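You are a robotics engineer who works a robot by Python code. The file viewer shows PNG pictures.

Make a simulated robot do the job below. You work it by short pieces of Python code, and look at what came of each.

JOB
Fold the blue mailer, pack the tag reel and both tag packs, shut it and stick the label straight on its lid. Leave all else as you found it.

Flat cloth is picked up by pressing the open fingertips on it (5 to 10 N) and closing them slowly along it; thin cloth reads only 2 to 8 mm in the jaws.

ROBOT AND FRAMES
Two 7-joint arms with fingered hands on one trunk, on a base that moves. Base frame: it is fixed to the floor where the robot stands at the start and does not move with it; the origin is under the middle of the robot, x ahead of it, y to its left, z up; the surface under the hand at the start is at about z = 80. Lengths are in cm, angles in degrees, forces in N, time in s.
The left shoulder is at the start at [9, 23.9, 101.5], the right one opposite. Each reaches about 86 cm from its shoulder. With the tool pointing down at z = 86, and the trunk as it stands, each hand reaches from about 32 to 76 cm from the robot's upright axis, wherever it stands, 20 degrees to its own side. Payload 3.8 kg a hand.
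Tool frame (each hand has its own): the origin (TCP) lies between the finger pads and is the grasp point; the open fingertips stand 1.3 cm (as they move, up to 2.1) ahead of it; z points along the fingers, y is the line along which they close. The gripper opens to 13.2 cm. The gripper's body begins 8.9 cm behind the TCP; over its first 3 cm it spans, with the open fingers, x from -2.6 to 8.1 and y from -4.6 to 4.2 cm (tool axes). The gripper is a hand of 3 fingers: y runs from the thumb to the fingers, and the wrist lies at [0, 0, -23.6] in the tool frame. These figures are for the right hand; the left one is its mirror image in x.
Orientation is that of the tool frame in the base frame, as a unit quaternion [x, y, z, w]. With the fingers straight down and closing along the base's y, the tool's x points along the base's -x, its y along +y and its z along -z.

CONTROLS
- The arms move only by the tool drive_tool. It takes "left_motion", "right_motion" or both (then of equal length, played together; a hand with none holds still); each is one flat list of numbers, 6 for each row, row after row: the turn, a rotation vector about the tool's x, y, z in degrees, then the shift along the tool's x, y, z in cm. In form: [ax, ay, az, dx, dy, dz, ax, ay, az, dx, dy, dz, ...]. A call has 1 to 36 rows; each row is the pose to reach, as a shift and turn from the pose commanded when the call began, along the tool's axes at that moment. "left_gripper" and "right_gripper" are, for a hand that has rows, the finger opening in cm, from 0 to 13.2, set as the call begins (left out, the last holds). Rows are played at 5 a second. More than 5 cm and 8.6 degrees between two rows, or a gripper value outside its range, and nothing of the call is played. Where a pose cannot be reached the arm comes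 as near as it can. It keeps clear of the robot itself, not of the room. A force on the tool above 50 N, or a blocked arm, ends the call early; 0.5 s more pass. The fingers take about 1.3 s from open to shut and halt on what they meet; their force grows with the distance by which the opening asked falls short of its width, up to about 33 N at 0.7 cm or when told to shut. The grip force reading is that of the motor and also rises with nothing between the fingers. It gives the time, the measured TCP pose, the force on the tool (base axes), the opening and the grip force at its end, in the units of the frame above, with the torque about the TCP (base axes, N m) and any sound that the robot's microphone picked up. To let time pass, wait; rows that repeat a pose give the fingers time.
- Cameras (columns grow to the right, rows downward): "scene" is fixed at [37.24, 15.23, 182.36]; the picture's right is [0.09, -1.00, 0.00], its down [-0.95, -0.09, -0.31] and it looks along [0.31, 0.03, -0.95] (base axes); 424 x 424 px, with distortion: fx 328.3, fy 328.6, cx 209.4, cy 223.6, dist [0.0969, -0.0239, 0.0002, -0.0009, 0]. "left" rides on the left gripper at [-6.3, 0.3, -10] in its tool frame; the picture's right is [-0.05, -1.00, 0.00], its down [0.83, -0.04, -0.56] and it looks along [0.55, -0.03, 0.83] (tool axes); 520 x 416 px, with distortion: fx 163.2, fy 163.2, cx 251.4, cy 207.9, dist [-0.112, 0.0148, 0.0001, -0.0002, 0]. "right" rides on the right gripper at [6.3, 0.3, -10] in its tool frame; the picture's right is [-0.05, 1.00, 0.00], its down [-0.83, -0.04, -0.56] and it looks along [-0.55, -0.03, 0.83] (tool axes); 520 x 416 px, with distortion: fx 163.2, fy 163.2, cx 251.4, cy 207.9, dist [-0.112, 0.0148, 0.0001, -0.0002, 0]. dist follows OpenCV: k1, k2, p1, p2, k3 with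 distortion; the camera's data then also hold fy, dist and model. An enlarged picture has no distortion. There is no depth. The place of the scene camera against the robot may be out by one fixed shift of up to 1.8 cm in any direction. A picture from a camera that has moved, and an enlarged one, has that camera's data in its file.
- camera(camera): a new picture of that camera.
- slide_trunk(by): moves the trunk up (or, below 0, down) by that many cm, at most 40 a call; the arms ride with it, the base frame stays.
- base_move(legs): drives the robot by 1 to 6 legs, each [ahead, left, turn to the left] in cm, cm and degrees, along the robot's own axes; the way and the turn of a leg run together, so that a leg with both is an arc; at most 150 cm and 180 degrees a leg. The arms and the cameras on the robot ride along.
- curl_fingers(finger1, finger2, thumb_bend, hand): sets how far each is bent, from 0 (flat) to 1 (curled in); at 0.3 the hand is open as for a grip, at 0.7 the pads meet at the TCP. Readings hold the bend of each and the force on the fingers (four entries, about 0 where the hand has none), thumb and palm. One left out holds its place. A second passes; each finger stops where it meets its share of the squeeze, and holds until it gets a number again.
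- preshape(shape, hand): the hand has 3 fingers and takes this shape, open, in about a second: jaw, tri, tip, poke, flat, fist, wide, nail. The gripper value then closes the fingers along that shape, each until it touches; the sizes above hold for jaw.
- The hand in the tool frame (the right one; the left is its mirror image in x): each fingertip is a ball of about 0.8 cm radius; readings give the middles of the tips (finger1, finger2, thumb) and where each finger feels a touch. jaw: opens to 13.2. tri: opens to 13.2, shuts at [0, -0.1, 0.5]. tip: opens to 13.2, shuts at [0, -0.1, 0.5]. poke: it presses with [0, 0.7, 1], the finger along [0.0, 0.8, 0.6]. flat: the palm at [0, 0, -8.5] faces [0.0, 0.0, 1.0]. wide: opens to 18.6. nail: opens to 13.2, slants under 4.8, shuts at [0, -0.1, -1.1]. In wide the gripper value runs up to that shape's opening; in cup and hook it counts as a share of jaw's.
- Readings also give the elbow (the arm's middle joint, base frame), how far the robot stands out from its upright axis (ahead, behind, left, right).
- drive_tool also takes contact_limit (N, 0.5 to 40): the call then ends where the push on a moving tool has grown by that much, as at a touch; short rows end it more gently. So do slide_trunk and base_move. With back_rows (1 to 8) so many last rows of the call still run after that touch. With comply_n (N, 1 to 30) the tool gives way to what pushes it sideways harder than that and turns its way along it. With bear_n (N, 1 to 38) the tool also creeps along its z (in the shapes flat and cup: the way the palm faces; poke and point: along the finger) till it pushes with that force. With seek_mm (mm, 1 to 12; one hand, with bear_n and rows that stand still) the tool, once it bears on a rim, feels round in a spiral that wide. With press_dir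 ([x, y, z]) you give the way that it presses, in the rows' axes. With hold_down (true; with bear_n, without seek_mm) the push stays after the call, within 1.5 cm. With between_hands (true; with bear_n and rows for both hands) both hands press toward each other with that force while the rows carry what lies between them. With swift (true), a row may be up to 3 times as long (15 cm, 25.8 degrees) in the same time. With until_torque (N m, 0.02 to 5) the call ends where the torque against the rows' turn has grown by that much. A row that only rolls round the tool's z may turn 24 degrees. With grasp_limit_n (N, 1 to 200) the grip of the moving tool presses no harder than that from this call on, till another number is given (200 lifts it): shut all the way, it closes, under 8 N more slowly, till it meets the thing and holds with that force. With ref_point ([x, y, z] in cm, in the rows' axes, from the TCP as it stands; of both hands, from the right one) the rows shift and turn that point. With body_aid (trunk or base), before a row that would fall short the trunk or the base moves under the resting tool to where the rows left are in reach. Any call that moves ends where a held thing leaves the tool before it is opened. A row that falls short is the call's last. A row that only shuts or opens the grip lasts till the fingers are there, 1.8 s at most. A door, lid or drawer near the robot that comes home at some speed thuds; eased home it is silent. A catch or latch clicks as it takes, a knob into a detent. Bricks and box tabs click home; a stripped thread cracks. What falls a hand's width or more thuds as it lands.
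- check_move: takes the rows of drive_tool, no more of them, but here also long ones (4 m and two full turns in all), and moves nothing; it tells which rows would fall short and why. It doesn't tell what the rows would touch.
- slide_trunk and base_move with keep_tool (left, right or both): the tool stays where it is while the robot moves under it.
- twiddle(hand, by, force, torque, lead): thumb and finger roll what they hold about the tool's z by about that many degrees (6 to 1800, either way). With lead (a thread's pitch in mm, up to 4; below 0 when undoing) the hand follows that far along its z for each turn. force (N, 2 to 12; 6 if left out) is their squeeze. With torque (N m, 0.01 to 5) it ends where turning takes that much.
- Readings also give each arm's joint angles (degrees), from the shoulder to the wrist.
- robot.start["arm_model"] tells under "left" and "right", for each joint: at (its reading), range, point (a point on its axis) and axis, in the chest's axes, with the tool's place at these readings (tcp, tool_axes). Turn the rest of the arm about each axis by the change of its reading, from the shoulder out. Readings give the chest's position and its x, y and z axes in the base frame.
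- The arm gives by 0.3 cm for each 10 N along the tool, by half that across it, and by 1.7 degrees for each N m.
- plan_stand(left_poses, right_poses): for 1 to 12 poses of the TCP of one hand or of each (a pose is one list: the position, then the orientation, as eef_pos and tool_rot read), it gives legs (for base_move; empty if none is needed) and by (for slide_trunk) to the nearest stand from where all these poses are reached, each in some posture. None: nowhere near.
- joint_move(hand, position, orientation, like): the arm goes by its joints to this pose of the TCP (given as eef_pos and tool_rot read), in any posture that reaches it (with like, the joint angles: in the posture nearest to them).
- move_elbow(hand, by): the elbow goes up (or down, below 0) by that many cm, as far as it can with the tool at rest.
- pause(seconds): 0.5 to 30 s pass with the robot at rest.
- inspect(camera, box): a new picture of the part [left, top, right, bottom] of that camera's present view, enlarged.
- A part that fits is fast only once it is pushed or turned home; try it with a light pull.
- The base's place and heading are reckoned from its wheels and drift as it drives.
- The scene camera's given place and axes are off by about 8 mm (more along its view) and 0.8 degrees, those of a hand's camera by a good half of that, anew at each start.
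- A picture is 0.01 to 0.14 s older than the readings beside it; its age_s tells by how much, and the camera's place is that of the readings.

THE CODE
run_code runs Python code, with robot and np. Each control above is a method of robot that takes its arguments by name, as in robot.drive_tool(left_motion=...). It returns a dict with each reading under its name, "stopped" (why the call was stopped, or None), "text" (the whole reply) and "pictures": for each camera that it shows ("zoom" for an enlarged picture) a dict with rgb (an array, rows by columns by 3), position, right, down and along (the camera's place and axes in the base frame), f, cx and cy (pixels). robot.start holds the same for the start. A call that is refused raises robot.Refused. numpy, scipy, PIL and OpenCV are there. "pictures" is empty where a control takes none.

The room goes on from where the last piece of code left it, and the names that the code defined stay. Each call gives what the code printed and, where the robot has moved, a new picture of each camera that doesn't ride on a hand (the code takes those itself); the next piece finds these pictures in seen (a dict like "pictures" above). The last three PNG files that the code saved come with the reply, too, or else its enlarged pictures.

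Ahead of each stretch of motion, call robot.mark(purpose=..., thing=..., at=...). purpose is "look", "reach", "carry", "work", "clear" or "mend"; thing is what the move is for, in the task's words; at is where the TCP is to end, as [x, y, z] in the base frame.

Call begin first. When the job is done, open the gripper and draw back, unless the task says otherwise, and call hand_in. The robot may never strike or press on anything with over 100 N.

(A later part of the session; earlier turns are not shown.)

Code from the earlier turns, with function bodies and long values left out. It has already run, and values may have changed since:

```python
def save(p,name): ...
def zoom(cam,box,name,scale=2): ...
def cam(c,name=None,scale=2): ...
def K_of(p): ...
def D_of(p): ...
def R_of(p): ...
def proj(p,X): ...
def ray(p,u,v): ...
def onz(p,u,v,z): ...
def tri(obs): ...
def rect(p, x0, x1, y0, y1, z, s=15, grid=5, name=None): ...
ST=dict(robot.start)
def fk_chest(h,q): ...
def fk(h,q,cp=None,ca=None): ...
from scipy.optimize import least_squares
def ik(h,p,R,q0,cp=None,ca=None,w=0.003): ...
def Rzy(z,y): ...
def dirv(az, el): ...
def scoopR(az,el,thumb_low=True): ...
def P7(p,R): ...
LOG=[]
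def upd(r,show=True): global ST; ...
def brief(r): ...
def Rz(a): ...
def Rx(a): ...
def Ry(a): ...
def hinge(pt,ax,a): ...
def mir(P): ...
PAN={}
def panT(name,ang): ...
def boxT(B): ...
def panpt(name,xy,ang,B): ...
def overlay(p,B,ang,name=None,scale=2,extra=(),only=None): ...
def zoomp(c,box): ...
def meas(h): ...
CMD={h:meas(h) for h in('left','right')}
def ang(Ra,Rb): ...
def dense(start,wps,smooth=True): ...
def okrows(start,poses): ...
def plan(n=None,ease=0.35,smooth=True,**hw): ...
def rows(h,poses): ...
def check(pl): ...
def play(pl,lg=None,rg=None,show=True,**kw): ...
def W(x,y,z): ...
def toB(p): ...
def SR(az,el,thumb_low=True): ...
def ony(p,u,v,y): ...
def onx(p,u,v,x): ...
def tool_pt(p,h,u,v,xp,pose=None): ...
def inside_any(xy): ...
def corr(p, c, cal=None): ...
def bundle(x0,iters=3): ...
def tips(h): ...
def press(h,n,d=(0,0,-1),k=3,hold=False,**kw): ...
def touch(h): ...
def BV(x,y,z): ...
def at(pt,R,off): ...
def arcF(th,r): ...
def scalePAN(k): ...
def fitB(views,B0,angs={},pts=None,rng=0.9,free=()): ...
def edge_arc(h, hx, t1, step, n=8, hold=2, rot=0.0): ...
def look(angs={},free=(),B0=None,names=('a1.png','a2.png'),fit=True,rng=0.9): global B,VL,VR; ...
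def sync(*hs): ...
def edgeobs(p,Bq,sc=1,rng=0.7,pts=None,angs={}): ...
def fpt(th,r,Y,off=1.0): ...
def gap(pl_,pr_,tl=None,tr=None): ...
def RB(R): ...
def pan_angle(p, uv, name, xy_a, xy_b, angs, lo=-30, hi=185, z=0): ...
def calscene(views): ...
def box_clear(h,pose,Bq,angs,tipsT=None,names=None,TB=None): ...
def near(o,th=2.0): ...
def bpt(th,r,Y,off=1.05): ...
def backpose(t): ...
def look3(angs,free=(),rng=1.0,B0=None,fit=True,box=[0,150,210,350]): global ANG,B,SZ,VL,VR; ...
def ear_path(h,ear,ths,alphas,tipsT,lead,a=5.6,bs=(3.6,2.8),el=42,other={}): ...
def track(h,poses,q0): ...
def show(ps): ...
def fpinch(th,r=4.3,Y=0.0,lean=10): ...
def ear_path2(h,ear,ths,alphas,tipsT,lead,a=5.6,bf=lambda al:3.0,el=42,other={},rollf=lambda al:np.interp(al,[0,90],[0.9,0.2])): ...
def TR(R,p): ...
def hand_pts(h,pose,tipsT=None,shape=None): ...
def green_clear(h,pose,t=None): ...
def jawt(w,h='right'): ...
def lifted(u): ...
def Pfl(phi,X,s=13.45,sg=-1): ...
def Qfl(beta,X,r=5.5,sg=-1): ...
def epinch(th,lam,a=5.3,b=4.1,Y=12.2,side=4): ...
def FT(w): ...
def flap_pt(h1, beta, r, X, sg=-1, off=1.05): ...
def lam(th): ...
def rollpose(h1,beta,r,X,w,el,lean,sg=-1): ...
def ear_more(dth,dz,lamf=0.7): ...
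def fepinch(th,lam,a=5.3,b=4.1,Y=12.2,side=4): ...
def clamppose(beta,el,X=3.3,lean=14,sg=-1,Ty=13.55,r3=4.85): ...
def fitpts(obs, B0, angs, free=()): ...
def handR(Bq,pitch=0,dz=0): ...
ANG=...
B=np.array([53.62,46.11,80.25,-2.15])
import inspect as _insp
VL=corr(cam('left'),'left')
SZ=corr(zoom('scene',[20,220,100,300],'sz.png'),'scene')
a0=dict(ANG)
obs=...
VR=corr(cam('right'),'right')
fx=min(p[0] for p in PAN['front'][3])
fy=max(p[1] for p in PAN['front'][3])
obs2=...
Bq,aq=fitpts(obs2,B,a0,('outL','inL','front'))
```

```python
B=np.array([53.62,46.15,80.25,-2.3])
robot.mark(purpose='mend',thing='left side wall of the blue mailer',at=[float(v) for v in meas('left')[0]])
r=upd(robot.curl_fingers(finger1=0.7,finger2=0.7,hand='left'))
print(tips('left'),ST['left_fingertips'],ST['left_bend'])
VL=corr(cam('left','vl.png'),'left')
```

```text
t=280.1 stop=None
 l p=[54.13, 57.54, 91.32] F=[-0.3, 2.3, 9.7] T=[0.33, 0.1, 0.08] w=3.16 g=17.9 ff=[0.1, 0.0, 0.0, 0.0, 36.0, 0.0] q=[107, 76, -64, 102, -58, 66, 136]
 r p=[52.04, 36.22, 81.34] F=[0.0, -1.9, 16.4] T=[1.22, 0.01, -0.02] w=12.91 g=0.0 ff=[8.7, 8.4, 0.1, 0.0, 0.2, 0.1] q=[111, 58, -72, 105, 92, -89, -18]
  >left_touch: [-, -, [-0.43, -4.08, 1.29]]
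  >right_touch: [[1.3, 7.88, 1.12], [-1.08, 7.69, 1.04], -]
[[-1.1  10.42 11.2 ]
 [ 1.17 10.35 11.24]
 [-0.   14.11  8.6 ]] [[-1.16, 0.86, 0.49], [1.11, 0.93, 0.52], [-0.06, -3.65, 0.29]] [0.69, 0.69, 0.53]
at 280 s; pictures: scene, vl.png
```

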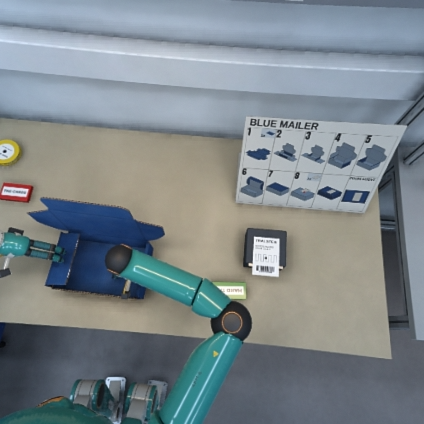

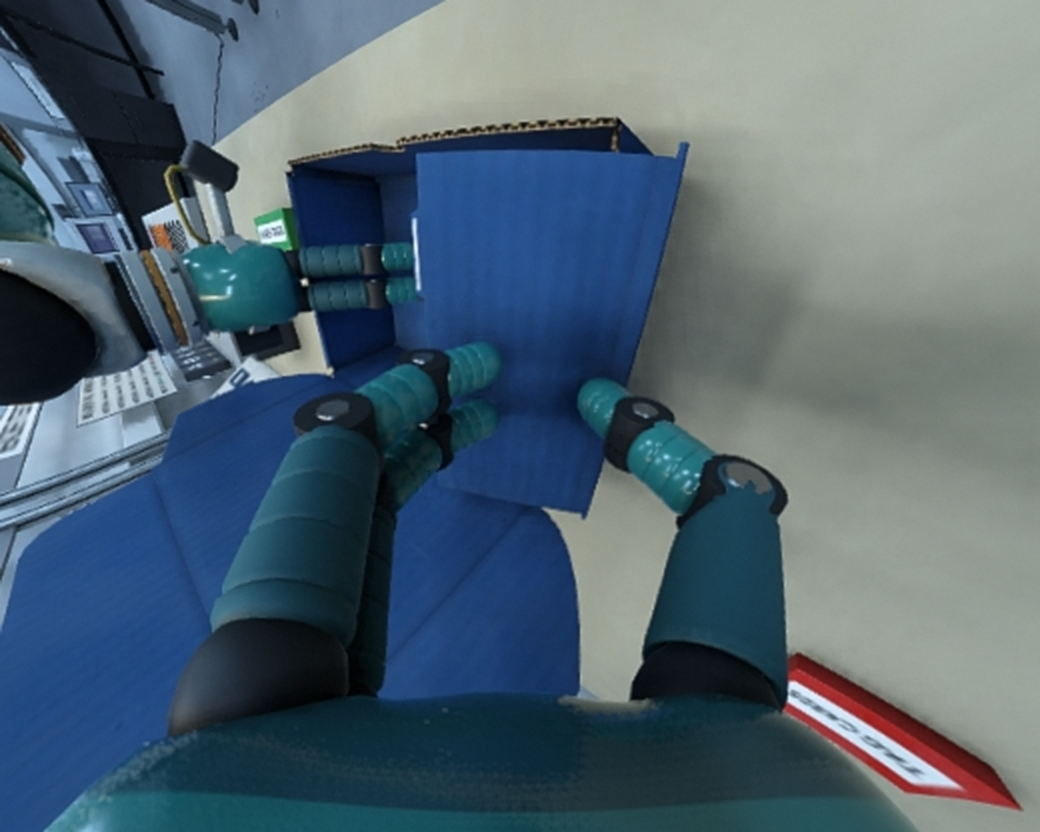

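```python
def fitang(obs,Bq,angs,free):
    def un(x):
        a=dict(angs); a.update({k:x[i] for i,k in enumerate(free)}); return a
    def f(x):
        a=un(x); res=[]
        for p,u,v,k,xy in obs:
            X=panpt(k,xy,a,Bq); d=ray(p,u/2,v/2); e=X-p['position']; res+=list(e-d*(e@d))
        return np.array(res)
    s=least_squares(f,[angs[k] for k in free],loss='soft_l1',f_scale=0.15); a=un(s.x)
    print('angfit',{k:round(float(a[k]),1) for k in free},np.linalg.norm(s.fun.reshape(-1,3),axis=1).round(2)); return a
o=[(VL,686,143,'outL',(-8.032,19.849)),(VL,585,517,'outL',(8.032,19.849)),(VL,416,155,'inL',(-7.319,27.76)),(VL,438,486,'inL',(7.319,27.76))]
a0.update(rollL=45)
aq=fitang(o,B,a0,('outL','inL'))
h1=aq['outL']; be=aq['inL']+45
p,R=meas('left')
TL=ST['left_fingertips']
for r_ in (1.2,5.0,5.5,6): print(r_,toB(flap_pt(h1,be,r_,0,1,0.95)))
print(tips('left'))
z=BV(0,1,0); print('el',np.degrees(np.arctan2(-R[2,2],-R[:,2]@z)))
print(ST['left_force'])
```

```text
angfit {'outL': 75.4, 'inL': 34.5} [0.11 0.26 0.09 0.11]
1.2 [ 0.   13.54  8.66]
5.0 [ 0.   10.1  10.27]
5.5 [-0.    9.64 10.48]
6 [ 0.    9.19 10.7 ]
[[-1.1  10.42 11.2 ]
 [ 1.17 10.35 11.24]
 [-0.   14.11  8.6 ]]
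el 52.19666485393738
[-0.3, 2.3, 9.7]
at 280 s; pictures: none, as the robot has not moved
```

```python
p,R=meas('left'); F=np.array(ST['left_force'])
Ft=R.T@F; CMD['left']=(p-R@(Ft*np.array([.015,.015,.03])),R)
fo=np.array([0,0.9,0.5]); to=np.array([0,-3.65,0.29])
w1=at(W(0,14.1,8.45),SR(-90,65),to)
w2=at(W(0,9.75,10.15),SR(-90,78),fo)
for w_ in (w1,w2): print(toB(w_[0]+w_[1]@fo),toB(w_[0]+w_[1]@to))
pl=plan(n=6,left=[w1,w2]); check(pl)
print(gap(w2,meas('right'),ST['left_fingertips'],ST['right_fingertips']))
print(near(box_clear('left',w2,B,aq,ST['left_fingertips']),3))
robot.mark(purpose='mend',thing='left side wall of the blue mailer',at=[float(v) for v in w2[0]])
r=play(pl)
print(tips('left'),ST['left_fingertips'],ST['left_bend'])
VL=corr(cam('left','vl.png'),'left')
```

```text
[ 0.    9.89 10.18] [ 0.   14.1   8.45]
[ 0.    9.75 10.15] [ 0.   14.24  9.41]
check: 6 rows; every row is in reach
left fingertips at the last pose, as now bent (base frame): [[52.9, 55.8, 90.3], [55.3, 55.7, 90.3], [54.2, 60.2, 89.5]]
(12.0, 8, 41)
{'feL': (2.8, 24), 'beL': (2.8, 24), 'outL': (1.1, 24), 'rollL': (0.5, 24), 'inL': (-0.8, 12)}
t=281.7 stop=None
 l p=[54.14, 56.71, 90.42] F=[0.5, 0.2, 0.8] T=[-0.01, 0.02, -0.01] w=3.59 g=0.9 ff=[1.3, 0.0, 0.1, 0.0, 0.0, 0.0] q=[122, 64, -73, 100, -72, 84, 151]
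 r p=[52.05, 36.19, 81.36] F=[0.0, -2.8, 17.4] T=[1.35, -0.03, -0.02] w=13.05 g=0.1 ff=[8.6, 9.3, 0.0, 0.1, 0.2, 0.0] q=[111, 58, -72, 105, 92, -89, -18]
  >left_touch: [[-1.11, 0.83, 1.65], -, -]
  >right_touch: [[1.28, 7.72, 1.14], [-0.99, 7.71, 1.16], -]
   left err [ 0.09 -0.17 -0.28] 0.7
[[-1.1   9.56  9.74]
 [ 1.36  9.38  9.73]
 [ 0.06 14.55  8.88]] [[-1.2, 0.89, 0.64], [1.26, 1.07, 0.69], [-0.04, -4.16, 0.38]] [0.69, 0.69, 0.51]
at 282 s; pictures: scene, vl.png
```

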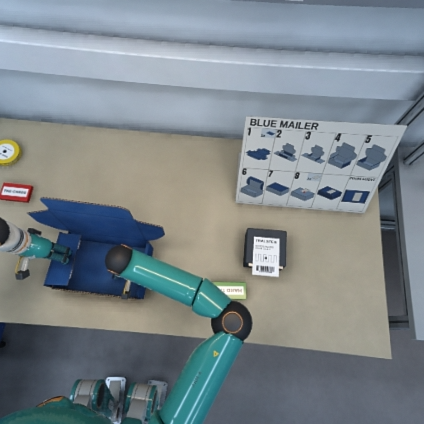

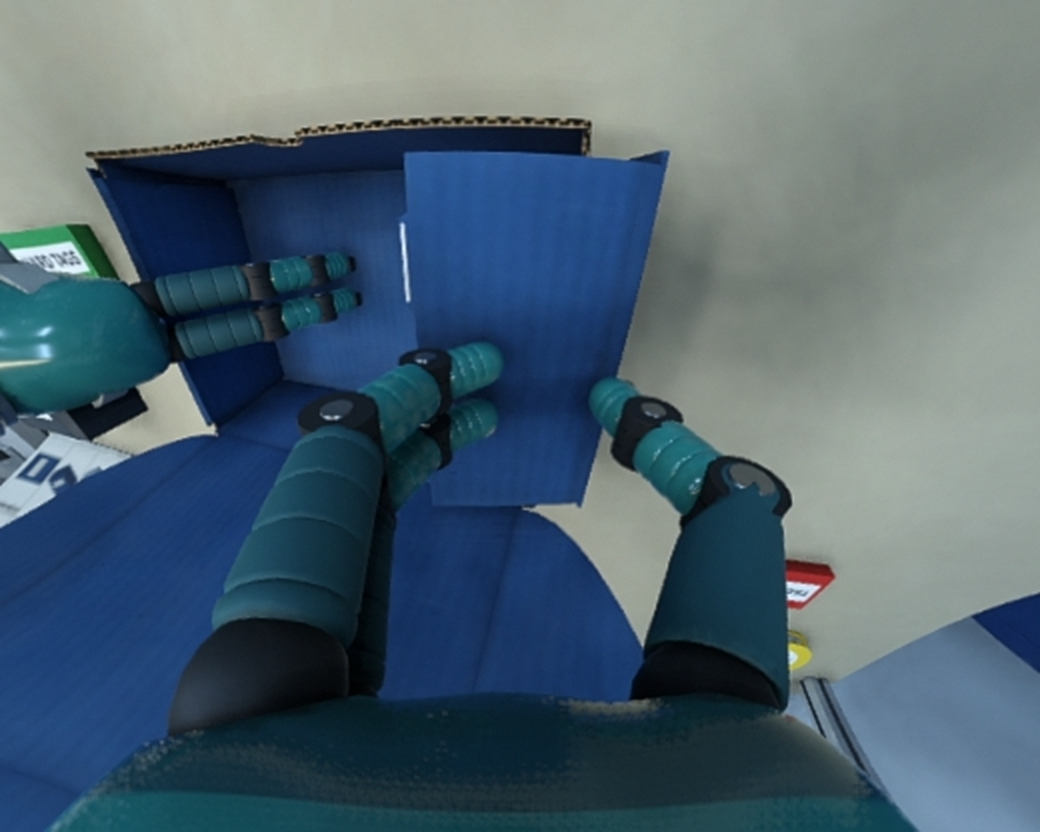

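```python
sync('left')
o=[(VL,668,151,'outL',(-8.032,19.849)),(VL,581,506,'outL',(8.032,19.849)),(VL,404,152,'inL',(-7.319,27.76)),(VL,433,505,'inL',(7.319,27.76))]
aq=fitang(o,B,aq,('outL','inL'))
h1=aq['outL']; be=aq['inL']+45
for r_ in (0,1.2,4.5,5.0,5.5,6): print(r_,toB(flap_pt(h1,be,r_,0,1,1.0)))
print(tips('left'))
print('tcp',toB(CMD['left'][0]))
seq=[(86,80,76),(90,84,70),(90,92,63),(90,101,59.5),(90,110,60),(90,118,61),(90,123,61)]
wp=[rollpose(h,b,5.3,0,6.2,el,0,1) for h,b,el in seq]
for s_,w_ in zip(seq,wp): print(s_,toB(w_[0]),toB(w_[0]+w_[1]@FT(6.2)),toB(w_[0]+w_[1]@np.array(jawt(6.2)[2])), gap(w_,meas('right'),jawt(6.2,'left'),ST['right_fingertips']))
for b,el,Ty in [(127,64,13.95),(136,69,13.8),(145,75,13.65),(154,80,13.55),(159,82,13.5),(170,85,13.4),(180,87.5,13.3)]:
    w_,ww=clamppose(b,el,0,0,1,Ty); print(b,el,round(ww,2),toB(w_[0]),toB(w_[0]+w_[1]@FT(ww)),gap(w_,meas('right'),jawt(ww,'left'),ST['right_fingertips']))
```

```text
angfit {'outL': 72.1, 'inL': 48.4} [0.12 0.24 0.1  0.14]
0 [ 0.   14.89  8.13]
1.2 [ 0.   13.73  8.43]
4.5 [ 0.   10.53  9.26]
5.0 [ 0.   10.05  9.39]
5.5 [0.   9.56 9.51]
6 [0.   9.08 9.64]
[[-1.1   9.56  9.74]
 [ 1.36  9.38  9.73]
 [ 0.06 14.55  8.88]]
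tcp [ 0.1  10.57 10.17]
(86, 80, 76) [ 0.   11.91  9.34] [0.   7.96 9.81] [-0.   15.69  7.99] (10.9, 0, 20)
(90, 84, 70) [ 0.   11.04  8.25] [0.   7.16 9.13] [ 0.   14.66  6.5 ] (10.0, 0, 20)
(90, 92, 63) [ 0.   10.72  7.05] [0.   6.97 8.39] [ 0.   14.1   4.87] (9.6, 0, 20)
(90, 101, 59.5) [ 0.   10.5   5.98] [0.   6.84 7.55] [-0.   13.74  3.6 ] (9.3, 0, 17)
(90, 110, 60) [ 0.   10.51  5.16] [0.   6.84 6.7 ] [ 0.   13.78  2.82] (9.0, 0, 16)
(90, 118, 61) [ 0.   10.65  4.49] [0.   6.95 5.97] [ 0.   13.96  2.2 ] (8.8, 0, 16)
(90, 123, 61) [ 0.   10.77  4.05] [-0.    7.07  5.52] [-0.   14.08  1.76] (8.8, 0, 16)
127 64 5.8 [ 0.   10.75  4.3 ] [0.   7.16 5.49] (8.9, 0, 16)
136 69 4.96 [ 0.   10.83  4.08] [0.   7.54 4.81] (9.1, 0, 16)
145 75 4.08 [ 0.   10.94  3.92] [0.   8.02 4.19] (9.5, 1, 16)
154 80 3.29 [-0.   11.13  3.71] [0.   8.59 3.65] (9.6, 4, 16)
159 82 2.86 [ 0.   11.26  3.57] [0.   8.93 3.4 ] (9.6, 8, 20)
170 85 1.89 [ 0.   11.61  3.29] [0.   9.77 2.94] (9.8, 8, 20)
180 87.5 0.95 [ 0.   11.95  3.12] [ 0.   10.6   2.68] (10.1, 8, 17)
at 282 s; pictures: none, as the robot has not moved
```

```python
wp=[(W(0,10.95,9.85),SR(-90,78))]+[rollpose(90,b,5.3,0,6.2,el,0,1) for b,el in [(86,75),(93,68),(101,62.5)]]
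p1=plan(n=2,ease=0,left=wp[:1])['left']
sv=CMD['left']; CMD['left']=wp[0]; p2=plan(n=6,ease=0.1,left=wp[1:])['left']; CMD['left']=sv
pl={'left':p1+p2}; check(pl)
robot.mark(purpose='work',thing='left inner wall of the blue mailer',at=[float(v) for v in wp[-1][0]])
r=play(pl,lg=6.2)
print(tips('left'),ST['left_fingertips'],ST['left_bend'])
VL=corr(cam('left','vl.png'),'left'); VR=corr(cam('right','vr.png'),'right')
```

```text
check: 8 rows; every row is in reach
left fingertips at the last pose, as now bent (base frame): [[52.7, 55.7, 86.5], [55.1, 55.6, 86.5], [54.1, 60.2, 84.3]]
t=283.8 stop=None
 l p=[54.08, 57.01, 86.84] F=[0.5, 4.9, 5.5] T=[0.03, -0.07, 0.0] w=4.71 g=1.5 ff=[0.0, 2.5, 0.0, 0.0, 3.7, 0.0] q=[110, 71, -69, 103, -68, 70, 143]
 r p=[52.05, 36.22, 81.36] F=[-0.7, -2.3, 18.2] T=[1.37, 0.13, -0.01] w=13.04 g=0.1 ff=[13.4, 4.4, 0.0, 0.0, 0.1, 0.0] q=[111, 58, -72, 105, 92, -89, -18]
  >left_touch: [-, [1.37, 3.06, 1.32], [-0.03, -2.27, 0.7]]
  >right_touch: [[1.2, 7.81, 1.0], [-1.16, 7.49, 1.15], -]
   left err [0.04 0.29 0.42] 0.3
[[-1.13  7.57  7.76]
 [ 1.21  7.85  7.59]
 [ 0.07 13.25  4.84]] [[-1.16, 3.47, 0.48], [1.18, 3.14, 0.49], [0.05, -2.92, 0.46]] [0.54, 0.56, 0.57]
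at 284 s; pictures: scene, vl.png, vr.png
```

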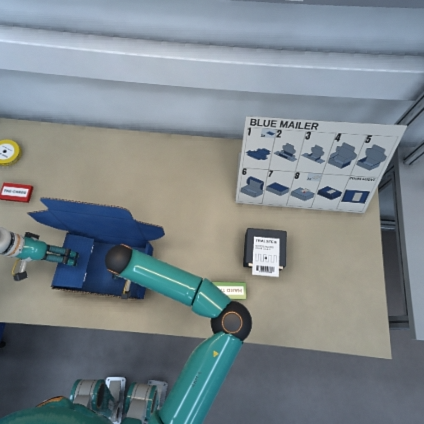

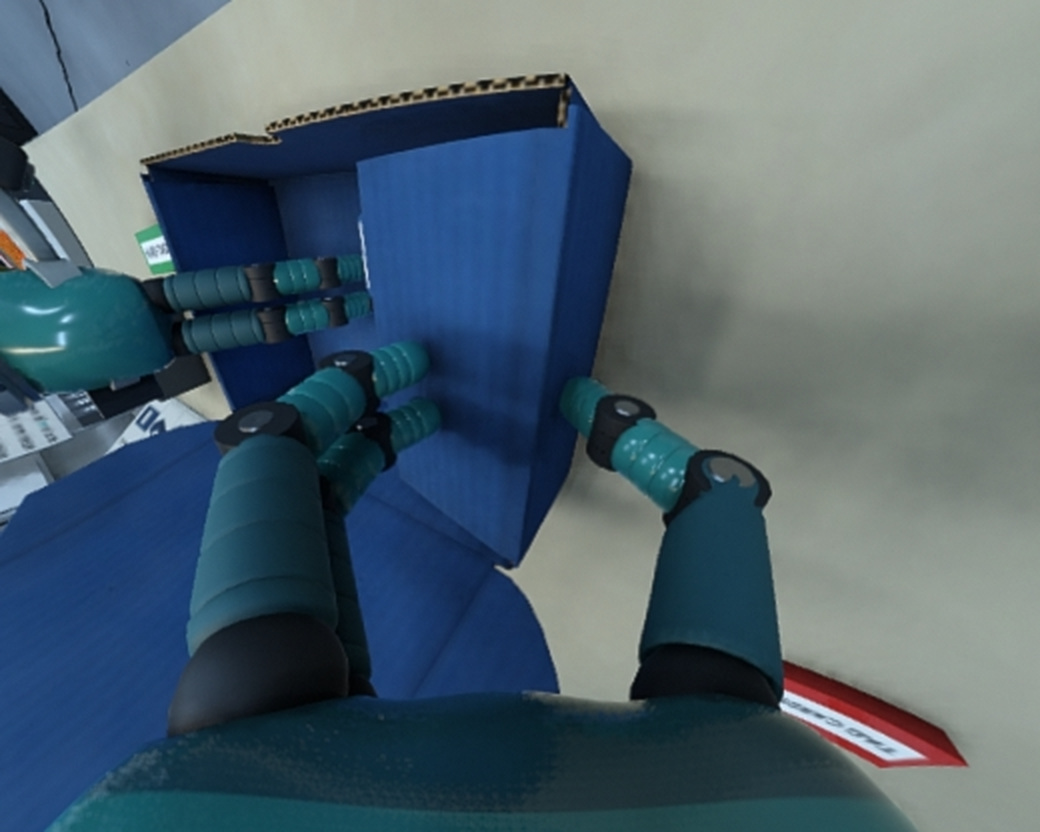

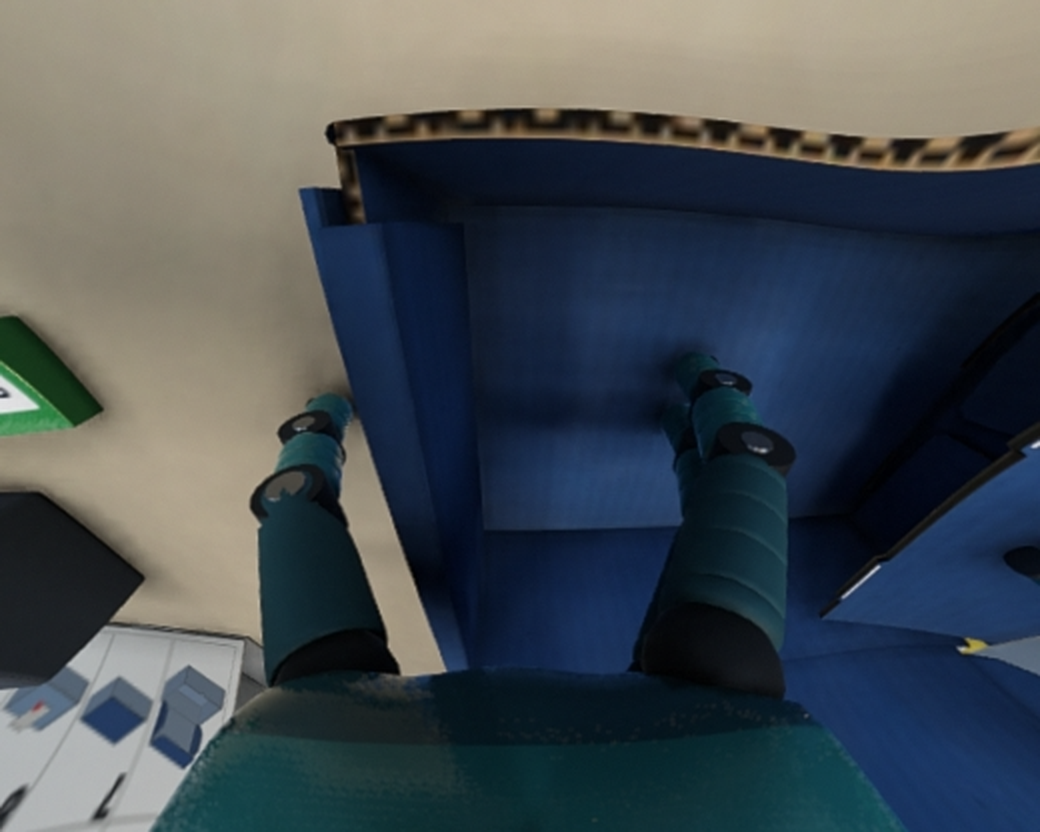

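```python
print(r['text'][:2500])
r=upd(robot.pause(seconds=0.5))
print(tips('left'),ST['left_fingertips'],ST['left_bend'],ST['left_mean force'], meas('left')[0]-CMD['left'][0])
```

```text
t: 283.8
left_eef_pos: [54.08, 57.01, 86.84]
left_tool_rot: [0.972, -0.019, -0.007, 0.236]
left_force: [0.5, 4.9, 5.5]
left_wrist_torque: [0.03, -0.07, 0.0]
left_width: 4.71
left_finger_force: 1.5
left_shape: jaw
left_bend: [0.54, 0.56, 0.57]
left_finger forces: [0.0, 2.5, 0.0, 0.0, 3.7, 0.0]
left_fingertips: [[-1.16, 3.47, 0.48], [1.18, 3.14, 0.49], [0.05, -2.92, 0.46]]
left_touch: [-, [1.37, 3.06, 1.32], [-0.03, -2.27, 0.7]]
left_joint angles: [109.5, 71.0, -69.0, 103.0, -68.0, 69.5, 142.7]
left_elbow: [36.28, 91.41, 106.41]
right_eef_pos: [52.05, 36.22, 81.36]
right_tool_rot: [0.001, 1.0, 0.004, 0.002]
right_force: [-0.7, -2.3, 18.2]
right_still pressing with: 18
right_wrist_torque: [1.37, 0.13, -0.01]
right_width: 13.04
right_finger_force: 0.1
right_shape: jaw
right_bend: [0.31, 0.31, 0.3]
right_finger forces: [13.4, 4.4, 0.0, 0.0, 0.1, 0.0]
right_fingertips: [[1.19, 7.36, 0.58], [-1.21, 7.34, 0.48], [-0.06, -7.37, 0.38]]
right_touch: [[1.2, 7.81, 1.0], [-1.16, 7.49, 1.15], -]
right_joint angles: [111.3, 57.7, -71.8, 104.9, 92.0, -89.4, -17.9]
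right_elbow: [40.03, 8.89, 104.75]
left joints allow a turn about the tool's z of: [320.0, -30.0]
trunk travel left (down, up): [-33.4, 14.7]
robot x, y, heading: [1.99, 47.22, -0.2]
stands out: [57.7, 28.2, 51.1, 44.4]
chest position: [6.78, 47.21, 103.39]
chest axes: [[0.8642, -0.004, -0.5031], [0.0045, 1.0, -0.0001], [0.5031, -0.0021, 0.8642]]
t=284.3 stop=None
 l p=[53.96, 56.92, 86.73] F=[0.2, 2.4, 4.8] T=[-0.02, -0.05, 0.0] w=4.89 g=0.8 ff=[0.0, 2.6, 0.0, 0.0, 2.3, 0.0] q=[109, 71, -69, 103, -68, 69, 143]
 r p=[52.05, 36.2, 81.35] F=[0.5, -2.9, 17.8] T=[1.31, 0.08, 0.0] w=13.05 g=0.1 ff=[12.7, 5.1, 0.1, 0.0, 0.2, 0.0] q=[111, 58, -72, 105, 92, -89, -18]
  >left_touch: [-, [1.29, 3.1, 1.38], [-0.02, -2.35, 0.67]]
  >right_touch: [[1.19, 7.76, 1.11], [-1.11, 7.58, 1.08], -]
[[-1.21  7.35  7.74]
 [ 1.11  7.69  7.46]
 [-0.04 13.32  4.75]] [[-1.11, 3.62, 0.46], [1.21, 3.19, 0.56], [0.05, -3.06, 0.36]] [0.53, 0.55, 0.56] [0.62, 3.57, 4.72] [-0.08  0.2   0.31]
at 284 s; pictures: scene
```

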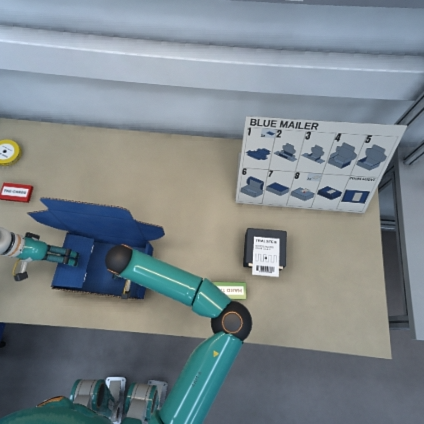

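```python
wp=[rollpose(90,b,rr,0,5.2,el,0,1) for b,el,rr in [(110,62,4.85),(120,63,4.9),(130,65.5,5.0)]]
for w_ in wp: print(toB(w_[0]),toB(w_[0]+w_[1]@FT(5.0)),toB(w_[0]+w_[1]@np.array(jawt(5.0)[2])))
pl=plan(n=5,ease=0.1,left=wp); check(pl)
robot.mark(purpose='work',thing='left inner wall of the blue mailer',at=[float(v) for v in wp[-1][0]])
r=play(pl)
print(tips('left'),ST['left_fingertips'],ST['left_bend'])
VL=corr(cam('left','vl.png'),'left'); VR=corr(cam('right','vr.png'),'right')
```

```text
[-0.   10.55  5.68] [0.   7.35 6.81] [-0.   13.36  3.73]
[ 0.   10.64  4.87] [0.   7.43 5.94] [ 0.   13.49  2.97]
[ 0.   10.89  4.14] [0.   7.63 5.08] [ 0.   13.81  2.37]
check: 5 rows; every row is in reach
left fingertips at the last pose, as now bent (base frame): [[52.6, 53.6, 85.6], [55.1, 53.9, 85.4], [54.1, 59.7, 82.9]]
t=285.7 stop=None
 l p=[54.0, 56.96, 84.78] F=[-0.4, 0.4, 3.5] T=[-0.09, -0.06, 0.0] w=4.93 g=0.4 ff=[0.0, 3.1, 0.1, 0.0, 0.3, 0.1] q=[109, 70, -71, 104, -71, 69, 144]
 r p=[52.05, 36.19, 81.35] F=[-0.8, -2.2, 17.7] T=[1.34, 0.08, 0.05] w=13.06 g=0.1 ff=[12.8, 5.1, 0.0, 0.0, 0.2, 0.0] q=[111, 58, -72, 105, 92, -89, -18]
  >left_touch: [-, [1.24, 2.79, 0.79], -]
  >right_touch: [[1.34, 7.8, 1.18], [-1.07, 7.62, 1.05], -]
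   left err [-0.06 -0.07  0.39] 0.4
[[-1.18  7.34  5.63]
 [ 1.17  7.56  5.51]
 [ 0.01 13.44  2.92]] [[-1.11, 3.62, 0.46], [1.23, 3.36, 0.48], [0.05, -3.06, 0.36]] [0.53, 0.55, 0.56]
at 286 s; pictures: scene, vl.png, vr.png
```

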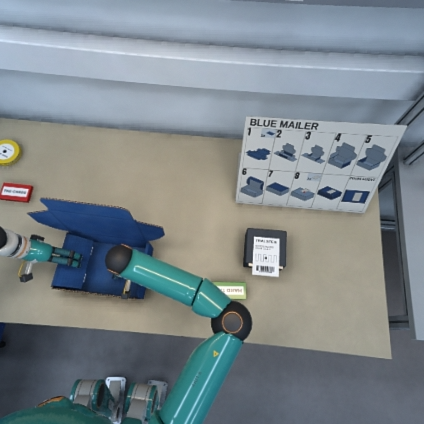

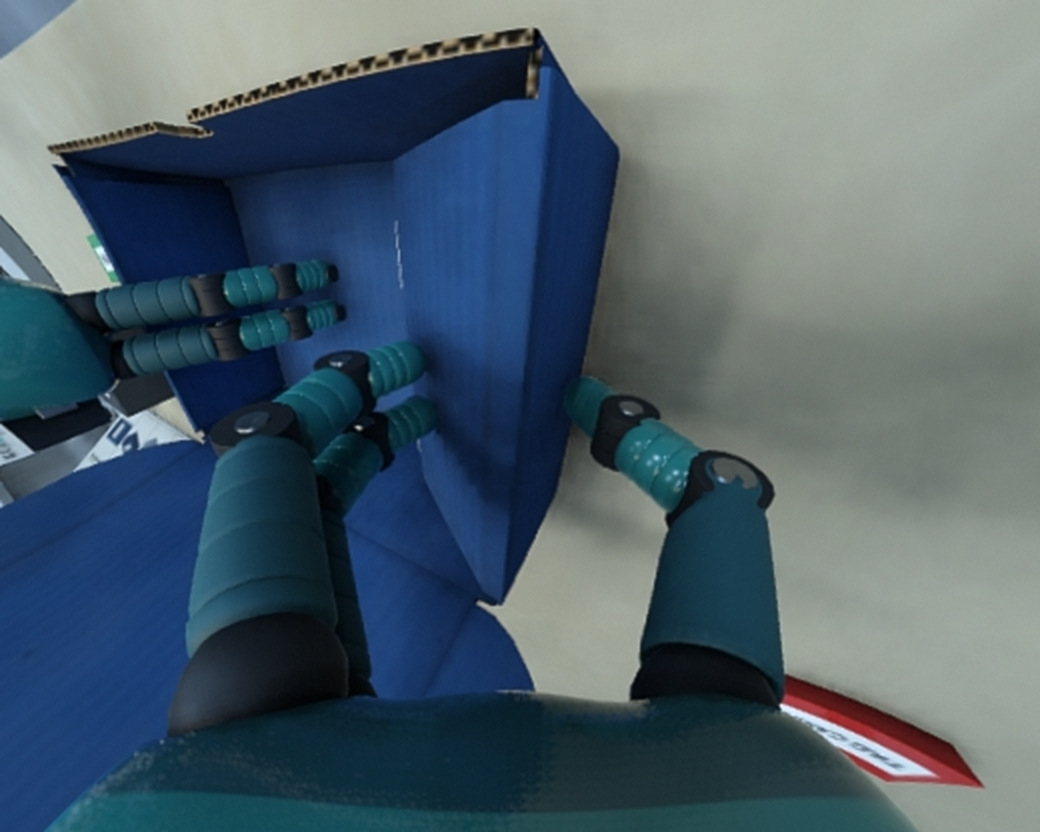

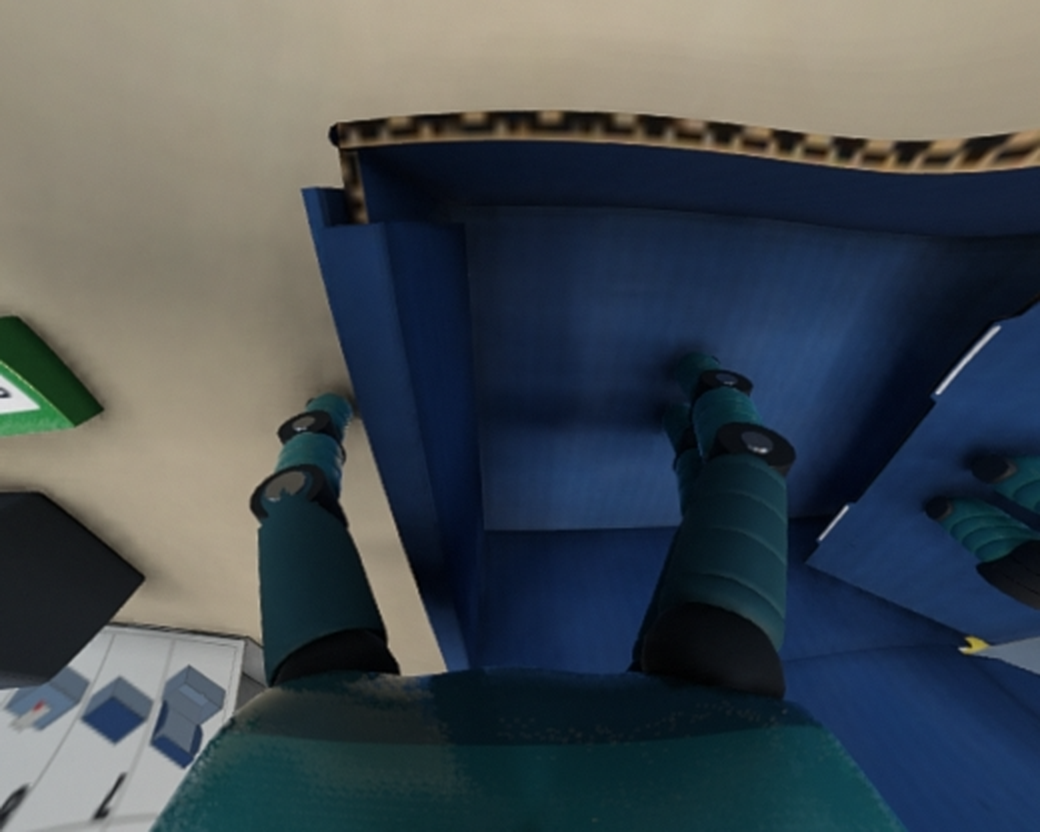

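```python
wp=[clamppose(b,el,0,0,1,Ty)[0] for b,el,Ty in [(137,69.5,13.65),(146,75,13.55),(154,80,13.5)]]
pl=plan(n=4,ease=0.1,left=wp); check(pl)
r=play(pl,lg=3.3,grasp_limit_n=33)
print(tips('left'),ST['left_fingertips'],ST['left_bend'])
VL=corr(cam('left','vl.png'),'left'); VR=corr(cam('right','vr.png'),'right')
```

```text
check: 4 rows; every row is in reach
left fingertips at the last pose, as now bent (base frame): [[52.6, 53.7, 84.2], [55.1, 53.9, 84.2], [54.1, 60.3, 83.2]]
t=287.0 stop=None
 l p=[53.86, 57.28, 84.12] F=[0.5, -0.4, 2.1] T=[-0.06, -0.02, -0.03] w=3.75 g=7.4 ff=[0.0, 2.8, 0.0, 0.0, 1.8, 0.0] q=[117, 63, -78, 102, -78, 79, 152]
 r p=[52.04, 36.22, 81.34] F=[-1.0, -2.3, 17.3] T=[1.34, -0.05, 0.0] w=12.94 g=0.0 ff=[6.3, 11.2, 0.1, 0.0, 0.1, 0.0] q=[111, 58, -72, 105, 92, -89, -18]
  >left_touch: [-, [1.19, 2.14, 0.72], [0.0, -1.59, 0.43]]
  >right_touch: [[1.32, 7.75, 1.11], [-1.02, 7.73, 1.11], -]
   left err [-0.21  0.03  0.15] 0.1
[[-1.34  8.21  3.91]
 [ 1.01  8.36  3.85]
 [-0.18 13.3   3.16]] [[-1.13, 2.89, 0.47], [1.22, 2.72, 0.5], [0.02, -2.26, 0.32]] [0.57, 0.59, 0.6]
at 288 s; pictures: scene, vl.png, vr.png
```

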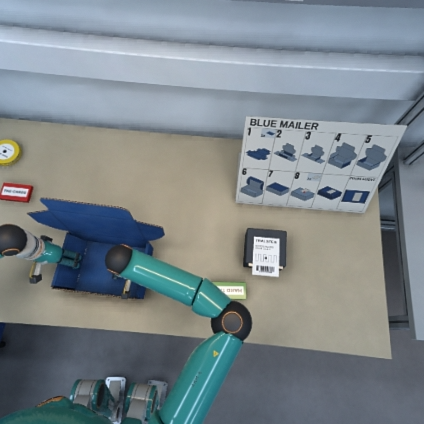

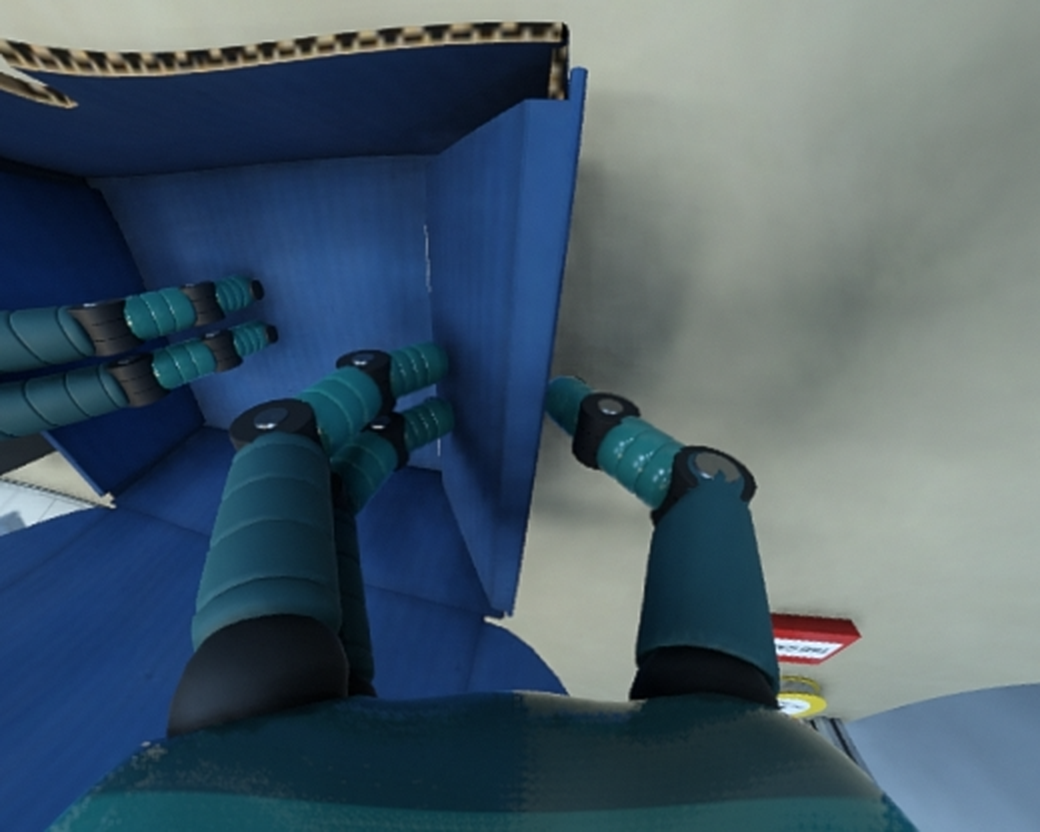

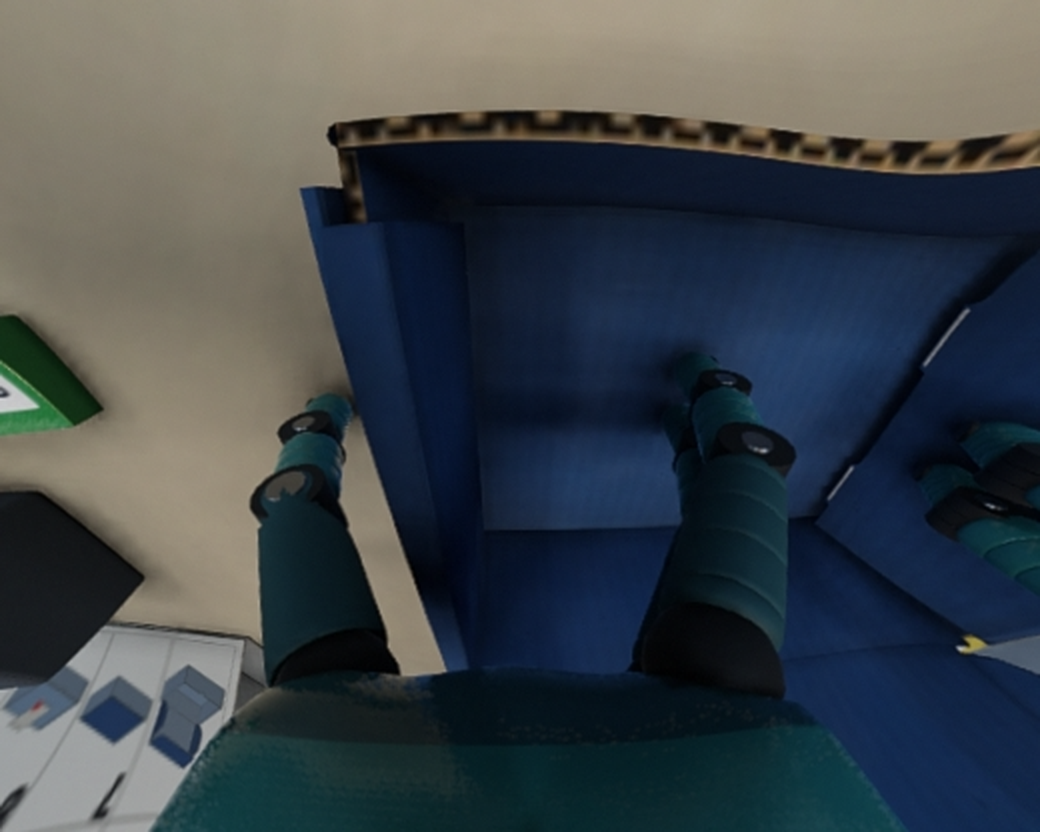

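```python
wp=[]
for b,el,Ty,dz in [(160,82.5,13.45,0.1),(170,85,13.4,0.3),(180,87.5,13.3,0.4)]:
    w_=clamppose(b,el,0,0,1,Ty)[0]; wp.append((w_[0]+np.array([0,0,dz]),w_[1]))
pl=plan(n=5,ease=0.1,left=wp); pl['left']+= [wp[-1]]*4
r=play(pl,lg=0,grasp_limit_n=33)
print(tips('left'),ST['left_fingertips'],ST['left_bend'])
VL=corr(cam('left','vl.png'),'left'); VR=corr(cam('right','vr.png'),'right')
```

```text
t=290.0 stop=None
 l p=[54.07, 58.03, 83.94] F=[-0.4, 0.5, 1.0] T=[-0.17, 0.01, -0.02] w=2.04 g=32.3 ff=[9.4, 13.5, 0.0, 0.0, 22.8, 0.0] q=[120, 60, -80, 101, -80, 84, 155]
 r p=[52.05, 36.18, 81.37] F=[-0.7, -3.8, 18.3] T=[1.39, 0.04, -0.01] w=13.1 g=0.1 ff=[8.7, 10.1, 0.0, 0.0, 0.1, 0.0] q=[111, 58, -72, 105, 92, -89, -18]
  >left_touch: [[-1.22, 1.09, 0.37], [1.15, 1.08, 0.46], [0.0, -0.75, 0.4]]
  >right_touch: [[1.35, 7.64, 1.23], [-0.97, 7.59, 1.24], -]
   left err [-0.03 -0.06  0.17] 0.4
[[-1.23 10.24  3.36]
 [ 1.13 10.29  3.37]
 [ 0.01 13.23  3.38]] [[-1.19, 1.64, 0.41], [1.17, 1.58, 0.39], [0.03, -1.35, 0.25]] [0.66, 0.66, 0.66]
at 290 s; pictures: scene, vl.png, vr.png
```

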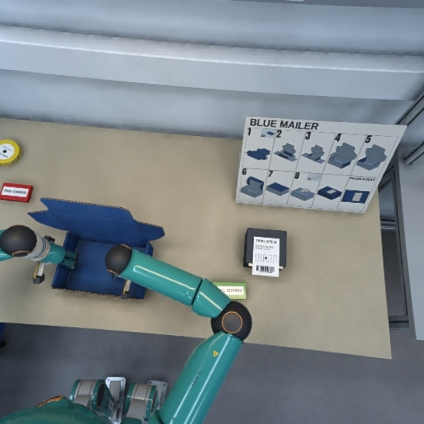

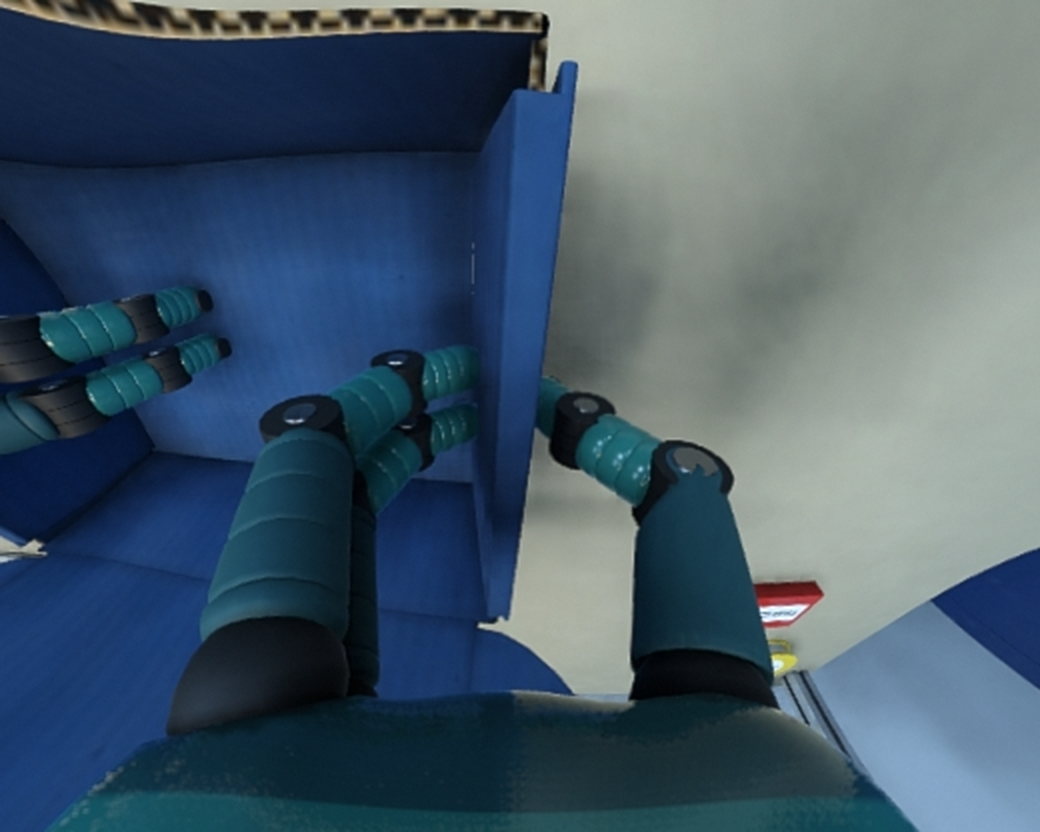

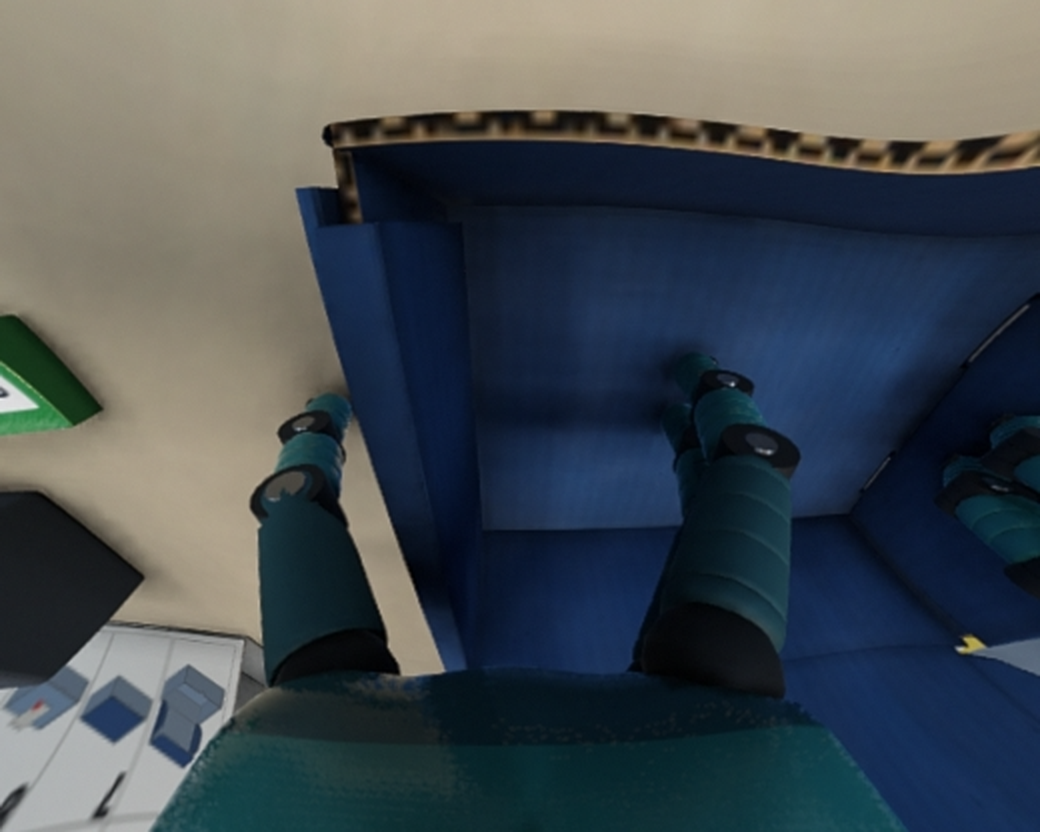

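```python
r=upd(robot.pause(seconds=2))
print(tips('left'),ST['left_fingertips'],ST['left_mean force'])
z=zoom('right',[400,130,520,280],'z1.png')
# what the right side did
for l in LOG[-90:]:
    if 'right_width' in l and l['right_width']<3.6 and l['t']>200: print(l['t'],l['right_width'],l['right_force'],l['right_eef_pos'],l.get('right_fingertips'),[x for x in l['text'].split('\n') if 'heard' in x])
```

```text
t=292.5 stop=None
 l p=[54.05, 58.41, 83.68] F=[-0.7, 5.4, -1.0] T=[0.0, 0.0, -0.08] w=1.71 g=33.3 ff=[8.2, 11.2, 0.0, 0.0, 25.0, 0.0] q=[120, 60, -80, 101, -80, 84, 155]
 r p=[52.06, 36.17, 81.37] F=[-0.4, -5.3, 18.6] T=[1.32, 0.11, 0.08] w=13.08 g=0.0 ff=[12.9, 5.7, 0.0, 0.0, 0.2, 0.0] q=[111, 58, -72, 105, 92, -89, -18]
  >left_touch: [[-1.08, 0.51, 0.15], [1.13, 0.47, 0.18], [-0.04, -0.39, 0.1]]
  >right_touch: [[1.21, 7.75, 1.13], [-1.05, 7.44, 1.26], -]
[[-1.23 11.15  3.37]
 [ 1.13 11.16  3.26]
 [-0.11 13.27  3.26]] [[-1.17, 1.12, 0.11], [1.2, 1.1, 0.21], [-0.05, -1.01, 0.13]] [-0.15, 5.7, -0.01]
204.5 2.32 [-0.2, -1.9, 0.9] [48.49, 30.24, 93.04] [[1.19, 1.87, 0.5], [-1.2, 1.87, 0.55], [0.01, -2.41, 0.49]] []
206.6 2.13 [-0.7, -1.3, 0.2] [48.07, 38.31, 94.97] [[1.19, 1.87, 0.5], [-1.2, 1.87, 0.55], [-0.03, -1.92, 0.42]] []
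208.4 2.06 [-0.3, -4.2, 2.0] [47.98, 42.07, 93.03] [[1.19, 1.87, 0.5], [-1.2, 1.87, 0.55], [-0.03, -1.92, 0.42]] []
212.7 2.21 [-0.3, -0.6, 0.2] [48.19, 42.13, 92.5] [[1.19, 1.87, 0.5], [-1.24, 1.83, 0.52], [0.04, -1.99, 0.42]] []
215.9 2.21 [-0.4, -0.6, 0.5] [48.19, 42.1, 92.5] [[1.19, 1.87, 0.5], [-1.24, 1.83, 0.52], [0.04, -1.99, 0.42]] []
217.0 2.21 [-0.1, -0.5, 0.1] [48.19, 42.12, 92.5] [[1.19, 1.87, 0.5], [-1.24, 1.83, 0.52], [0.04, -1.99, 0.42]] []
218.4 2.21 [0.7, -0.8, 0.0] [48.2, 42.12, 92.49] [[1.19, 1.87, 0.5], [-1.24, 1.83, 0.52], [0.04, -1.99, 0.42]] []
235.6 3.38 [1.6, 0.3, 3.1] [52.75, 50.82, 83.95] [[1.16, 2.72, 0.53], [-1.16, 2.51, 0.51], [0.03, -2.22, 0.3]] []
237.9 2.36 [1.2, 2.2, 6.9] [52.51, 50.17, 83.7] [[1.17, 1.91, 0.42], [-1.28, 1.78, 0.41], [-0.03, -1.48, 0.19]] []
239.3 2.03 [-0.8, -0.1, -0.6] [52.56, 50.05, 83.77] [[1.22, 1.41, 0.11], [-1.16, 1.27, 0.26], [-0.01, -1.26, 0.09]] []
240.8 1.46 [0.1, -1.7, -0.3] [52.56, 50.06, 83.77] [[1.25, 1.15, 0.26], [-1.19, 1.1, 0.23], [-0.03, -0.93, 0.0]] []
242.0 1.4 [-1.0, -4.1, 19.4] [52.55, 50.07, 83.44] [[1.17, 1.08, 0.21], [-1.19, 1.1, 0.23], [-0.03, -0.93, 0.0]] []
244.5 2.23 [-0.5, -0.4, -0.1] [52.52, 50.1, 82.94] [[1.21, 1.84, 0.55], [-1.15, 1.78, 0.48], [-0.03, -1.87, 0.43]] []
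246.5 2.27 [0.9, 0.4, -0.4] [49.31, 49.96, 89.11] [[1.17, 1.89, 0.54], [-1.15, 1.78, 0.48], [-0.03, -1.87, 0.43]] []
247.8 2.32 [-0.5, 1.2, 19.0] [49.41, 50.11, 88.57] [[1.13, 1.83, 0.4], [-1.21, 1.75, 0.43], [-0.03, -1.87, 0.43]] ['heard: click, click']
248.8 3.5 [0.6, 0.5, -0.3] [49.3, 50.89, 89.79] [[1.18, 2.67, 0.59], [-1.19, 2.63, 0.54], [0.0, -2.58, 0.37]] []
250.2 3.47 [-0.2, 0.8, -0.4] [48.06, 52.23, 84.81] [[1.17, 2.5, 0.57], [-1.19, 2.46, 0.51], [0.0, -2.58, 0.37]] []
252.1 0.35 [0.1, -1.0, 0.4] [48.07, 52.18, 84.81] [[1.22, 0.97, 0.53], [-1.19, 0.9, 0.45], [-0.01, -1.18, 0.44]] []
253.4 0.35 [0.1, -0.6, 0.0] [48.07, 52.19, 84.8] [[1.22, 0.97, 0.53], [-1.19, 0.9, 0.45], [-0.01, -1.18, 0.44]] []
257.3 0.35 [-0.3, 0.5, 1.2] [52.49, 34.05, 86.77] [[1.22, 0.97, 0.53], [-1.19, 0.9, 0.45], [-0.01, -1.18, 0.44]] []
259.3 0.36 [1.6, -0.6, -0.6] [51.39, 34.18, 84.74] [[1.22, 0.97, 0.53], [-1.19, 0.9, 0.45], [-0.01, -1.18, 0.44]] []
at 292 s; pictures: scene, z1.png
```

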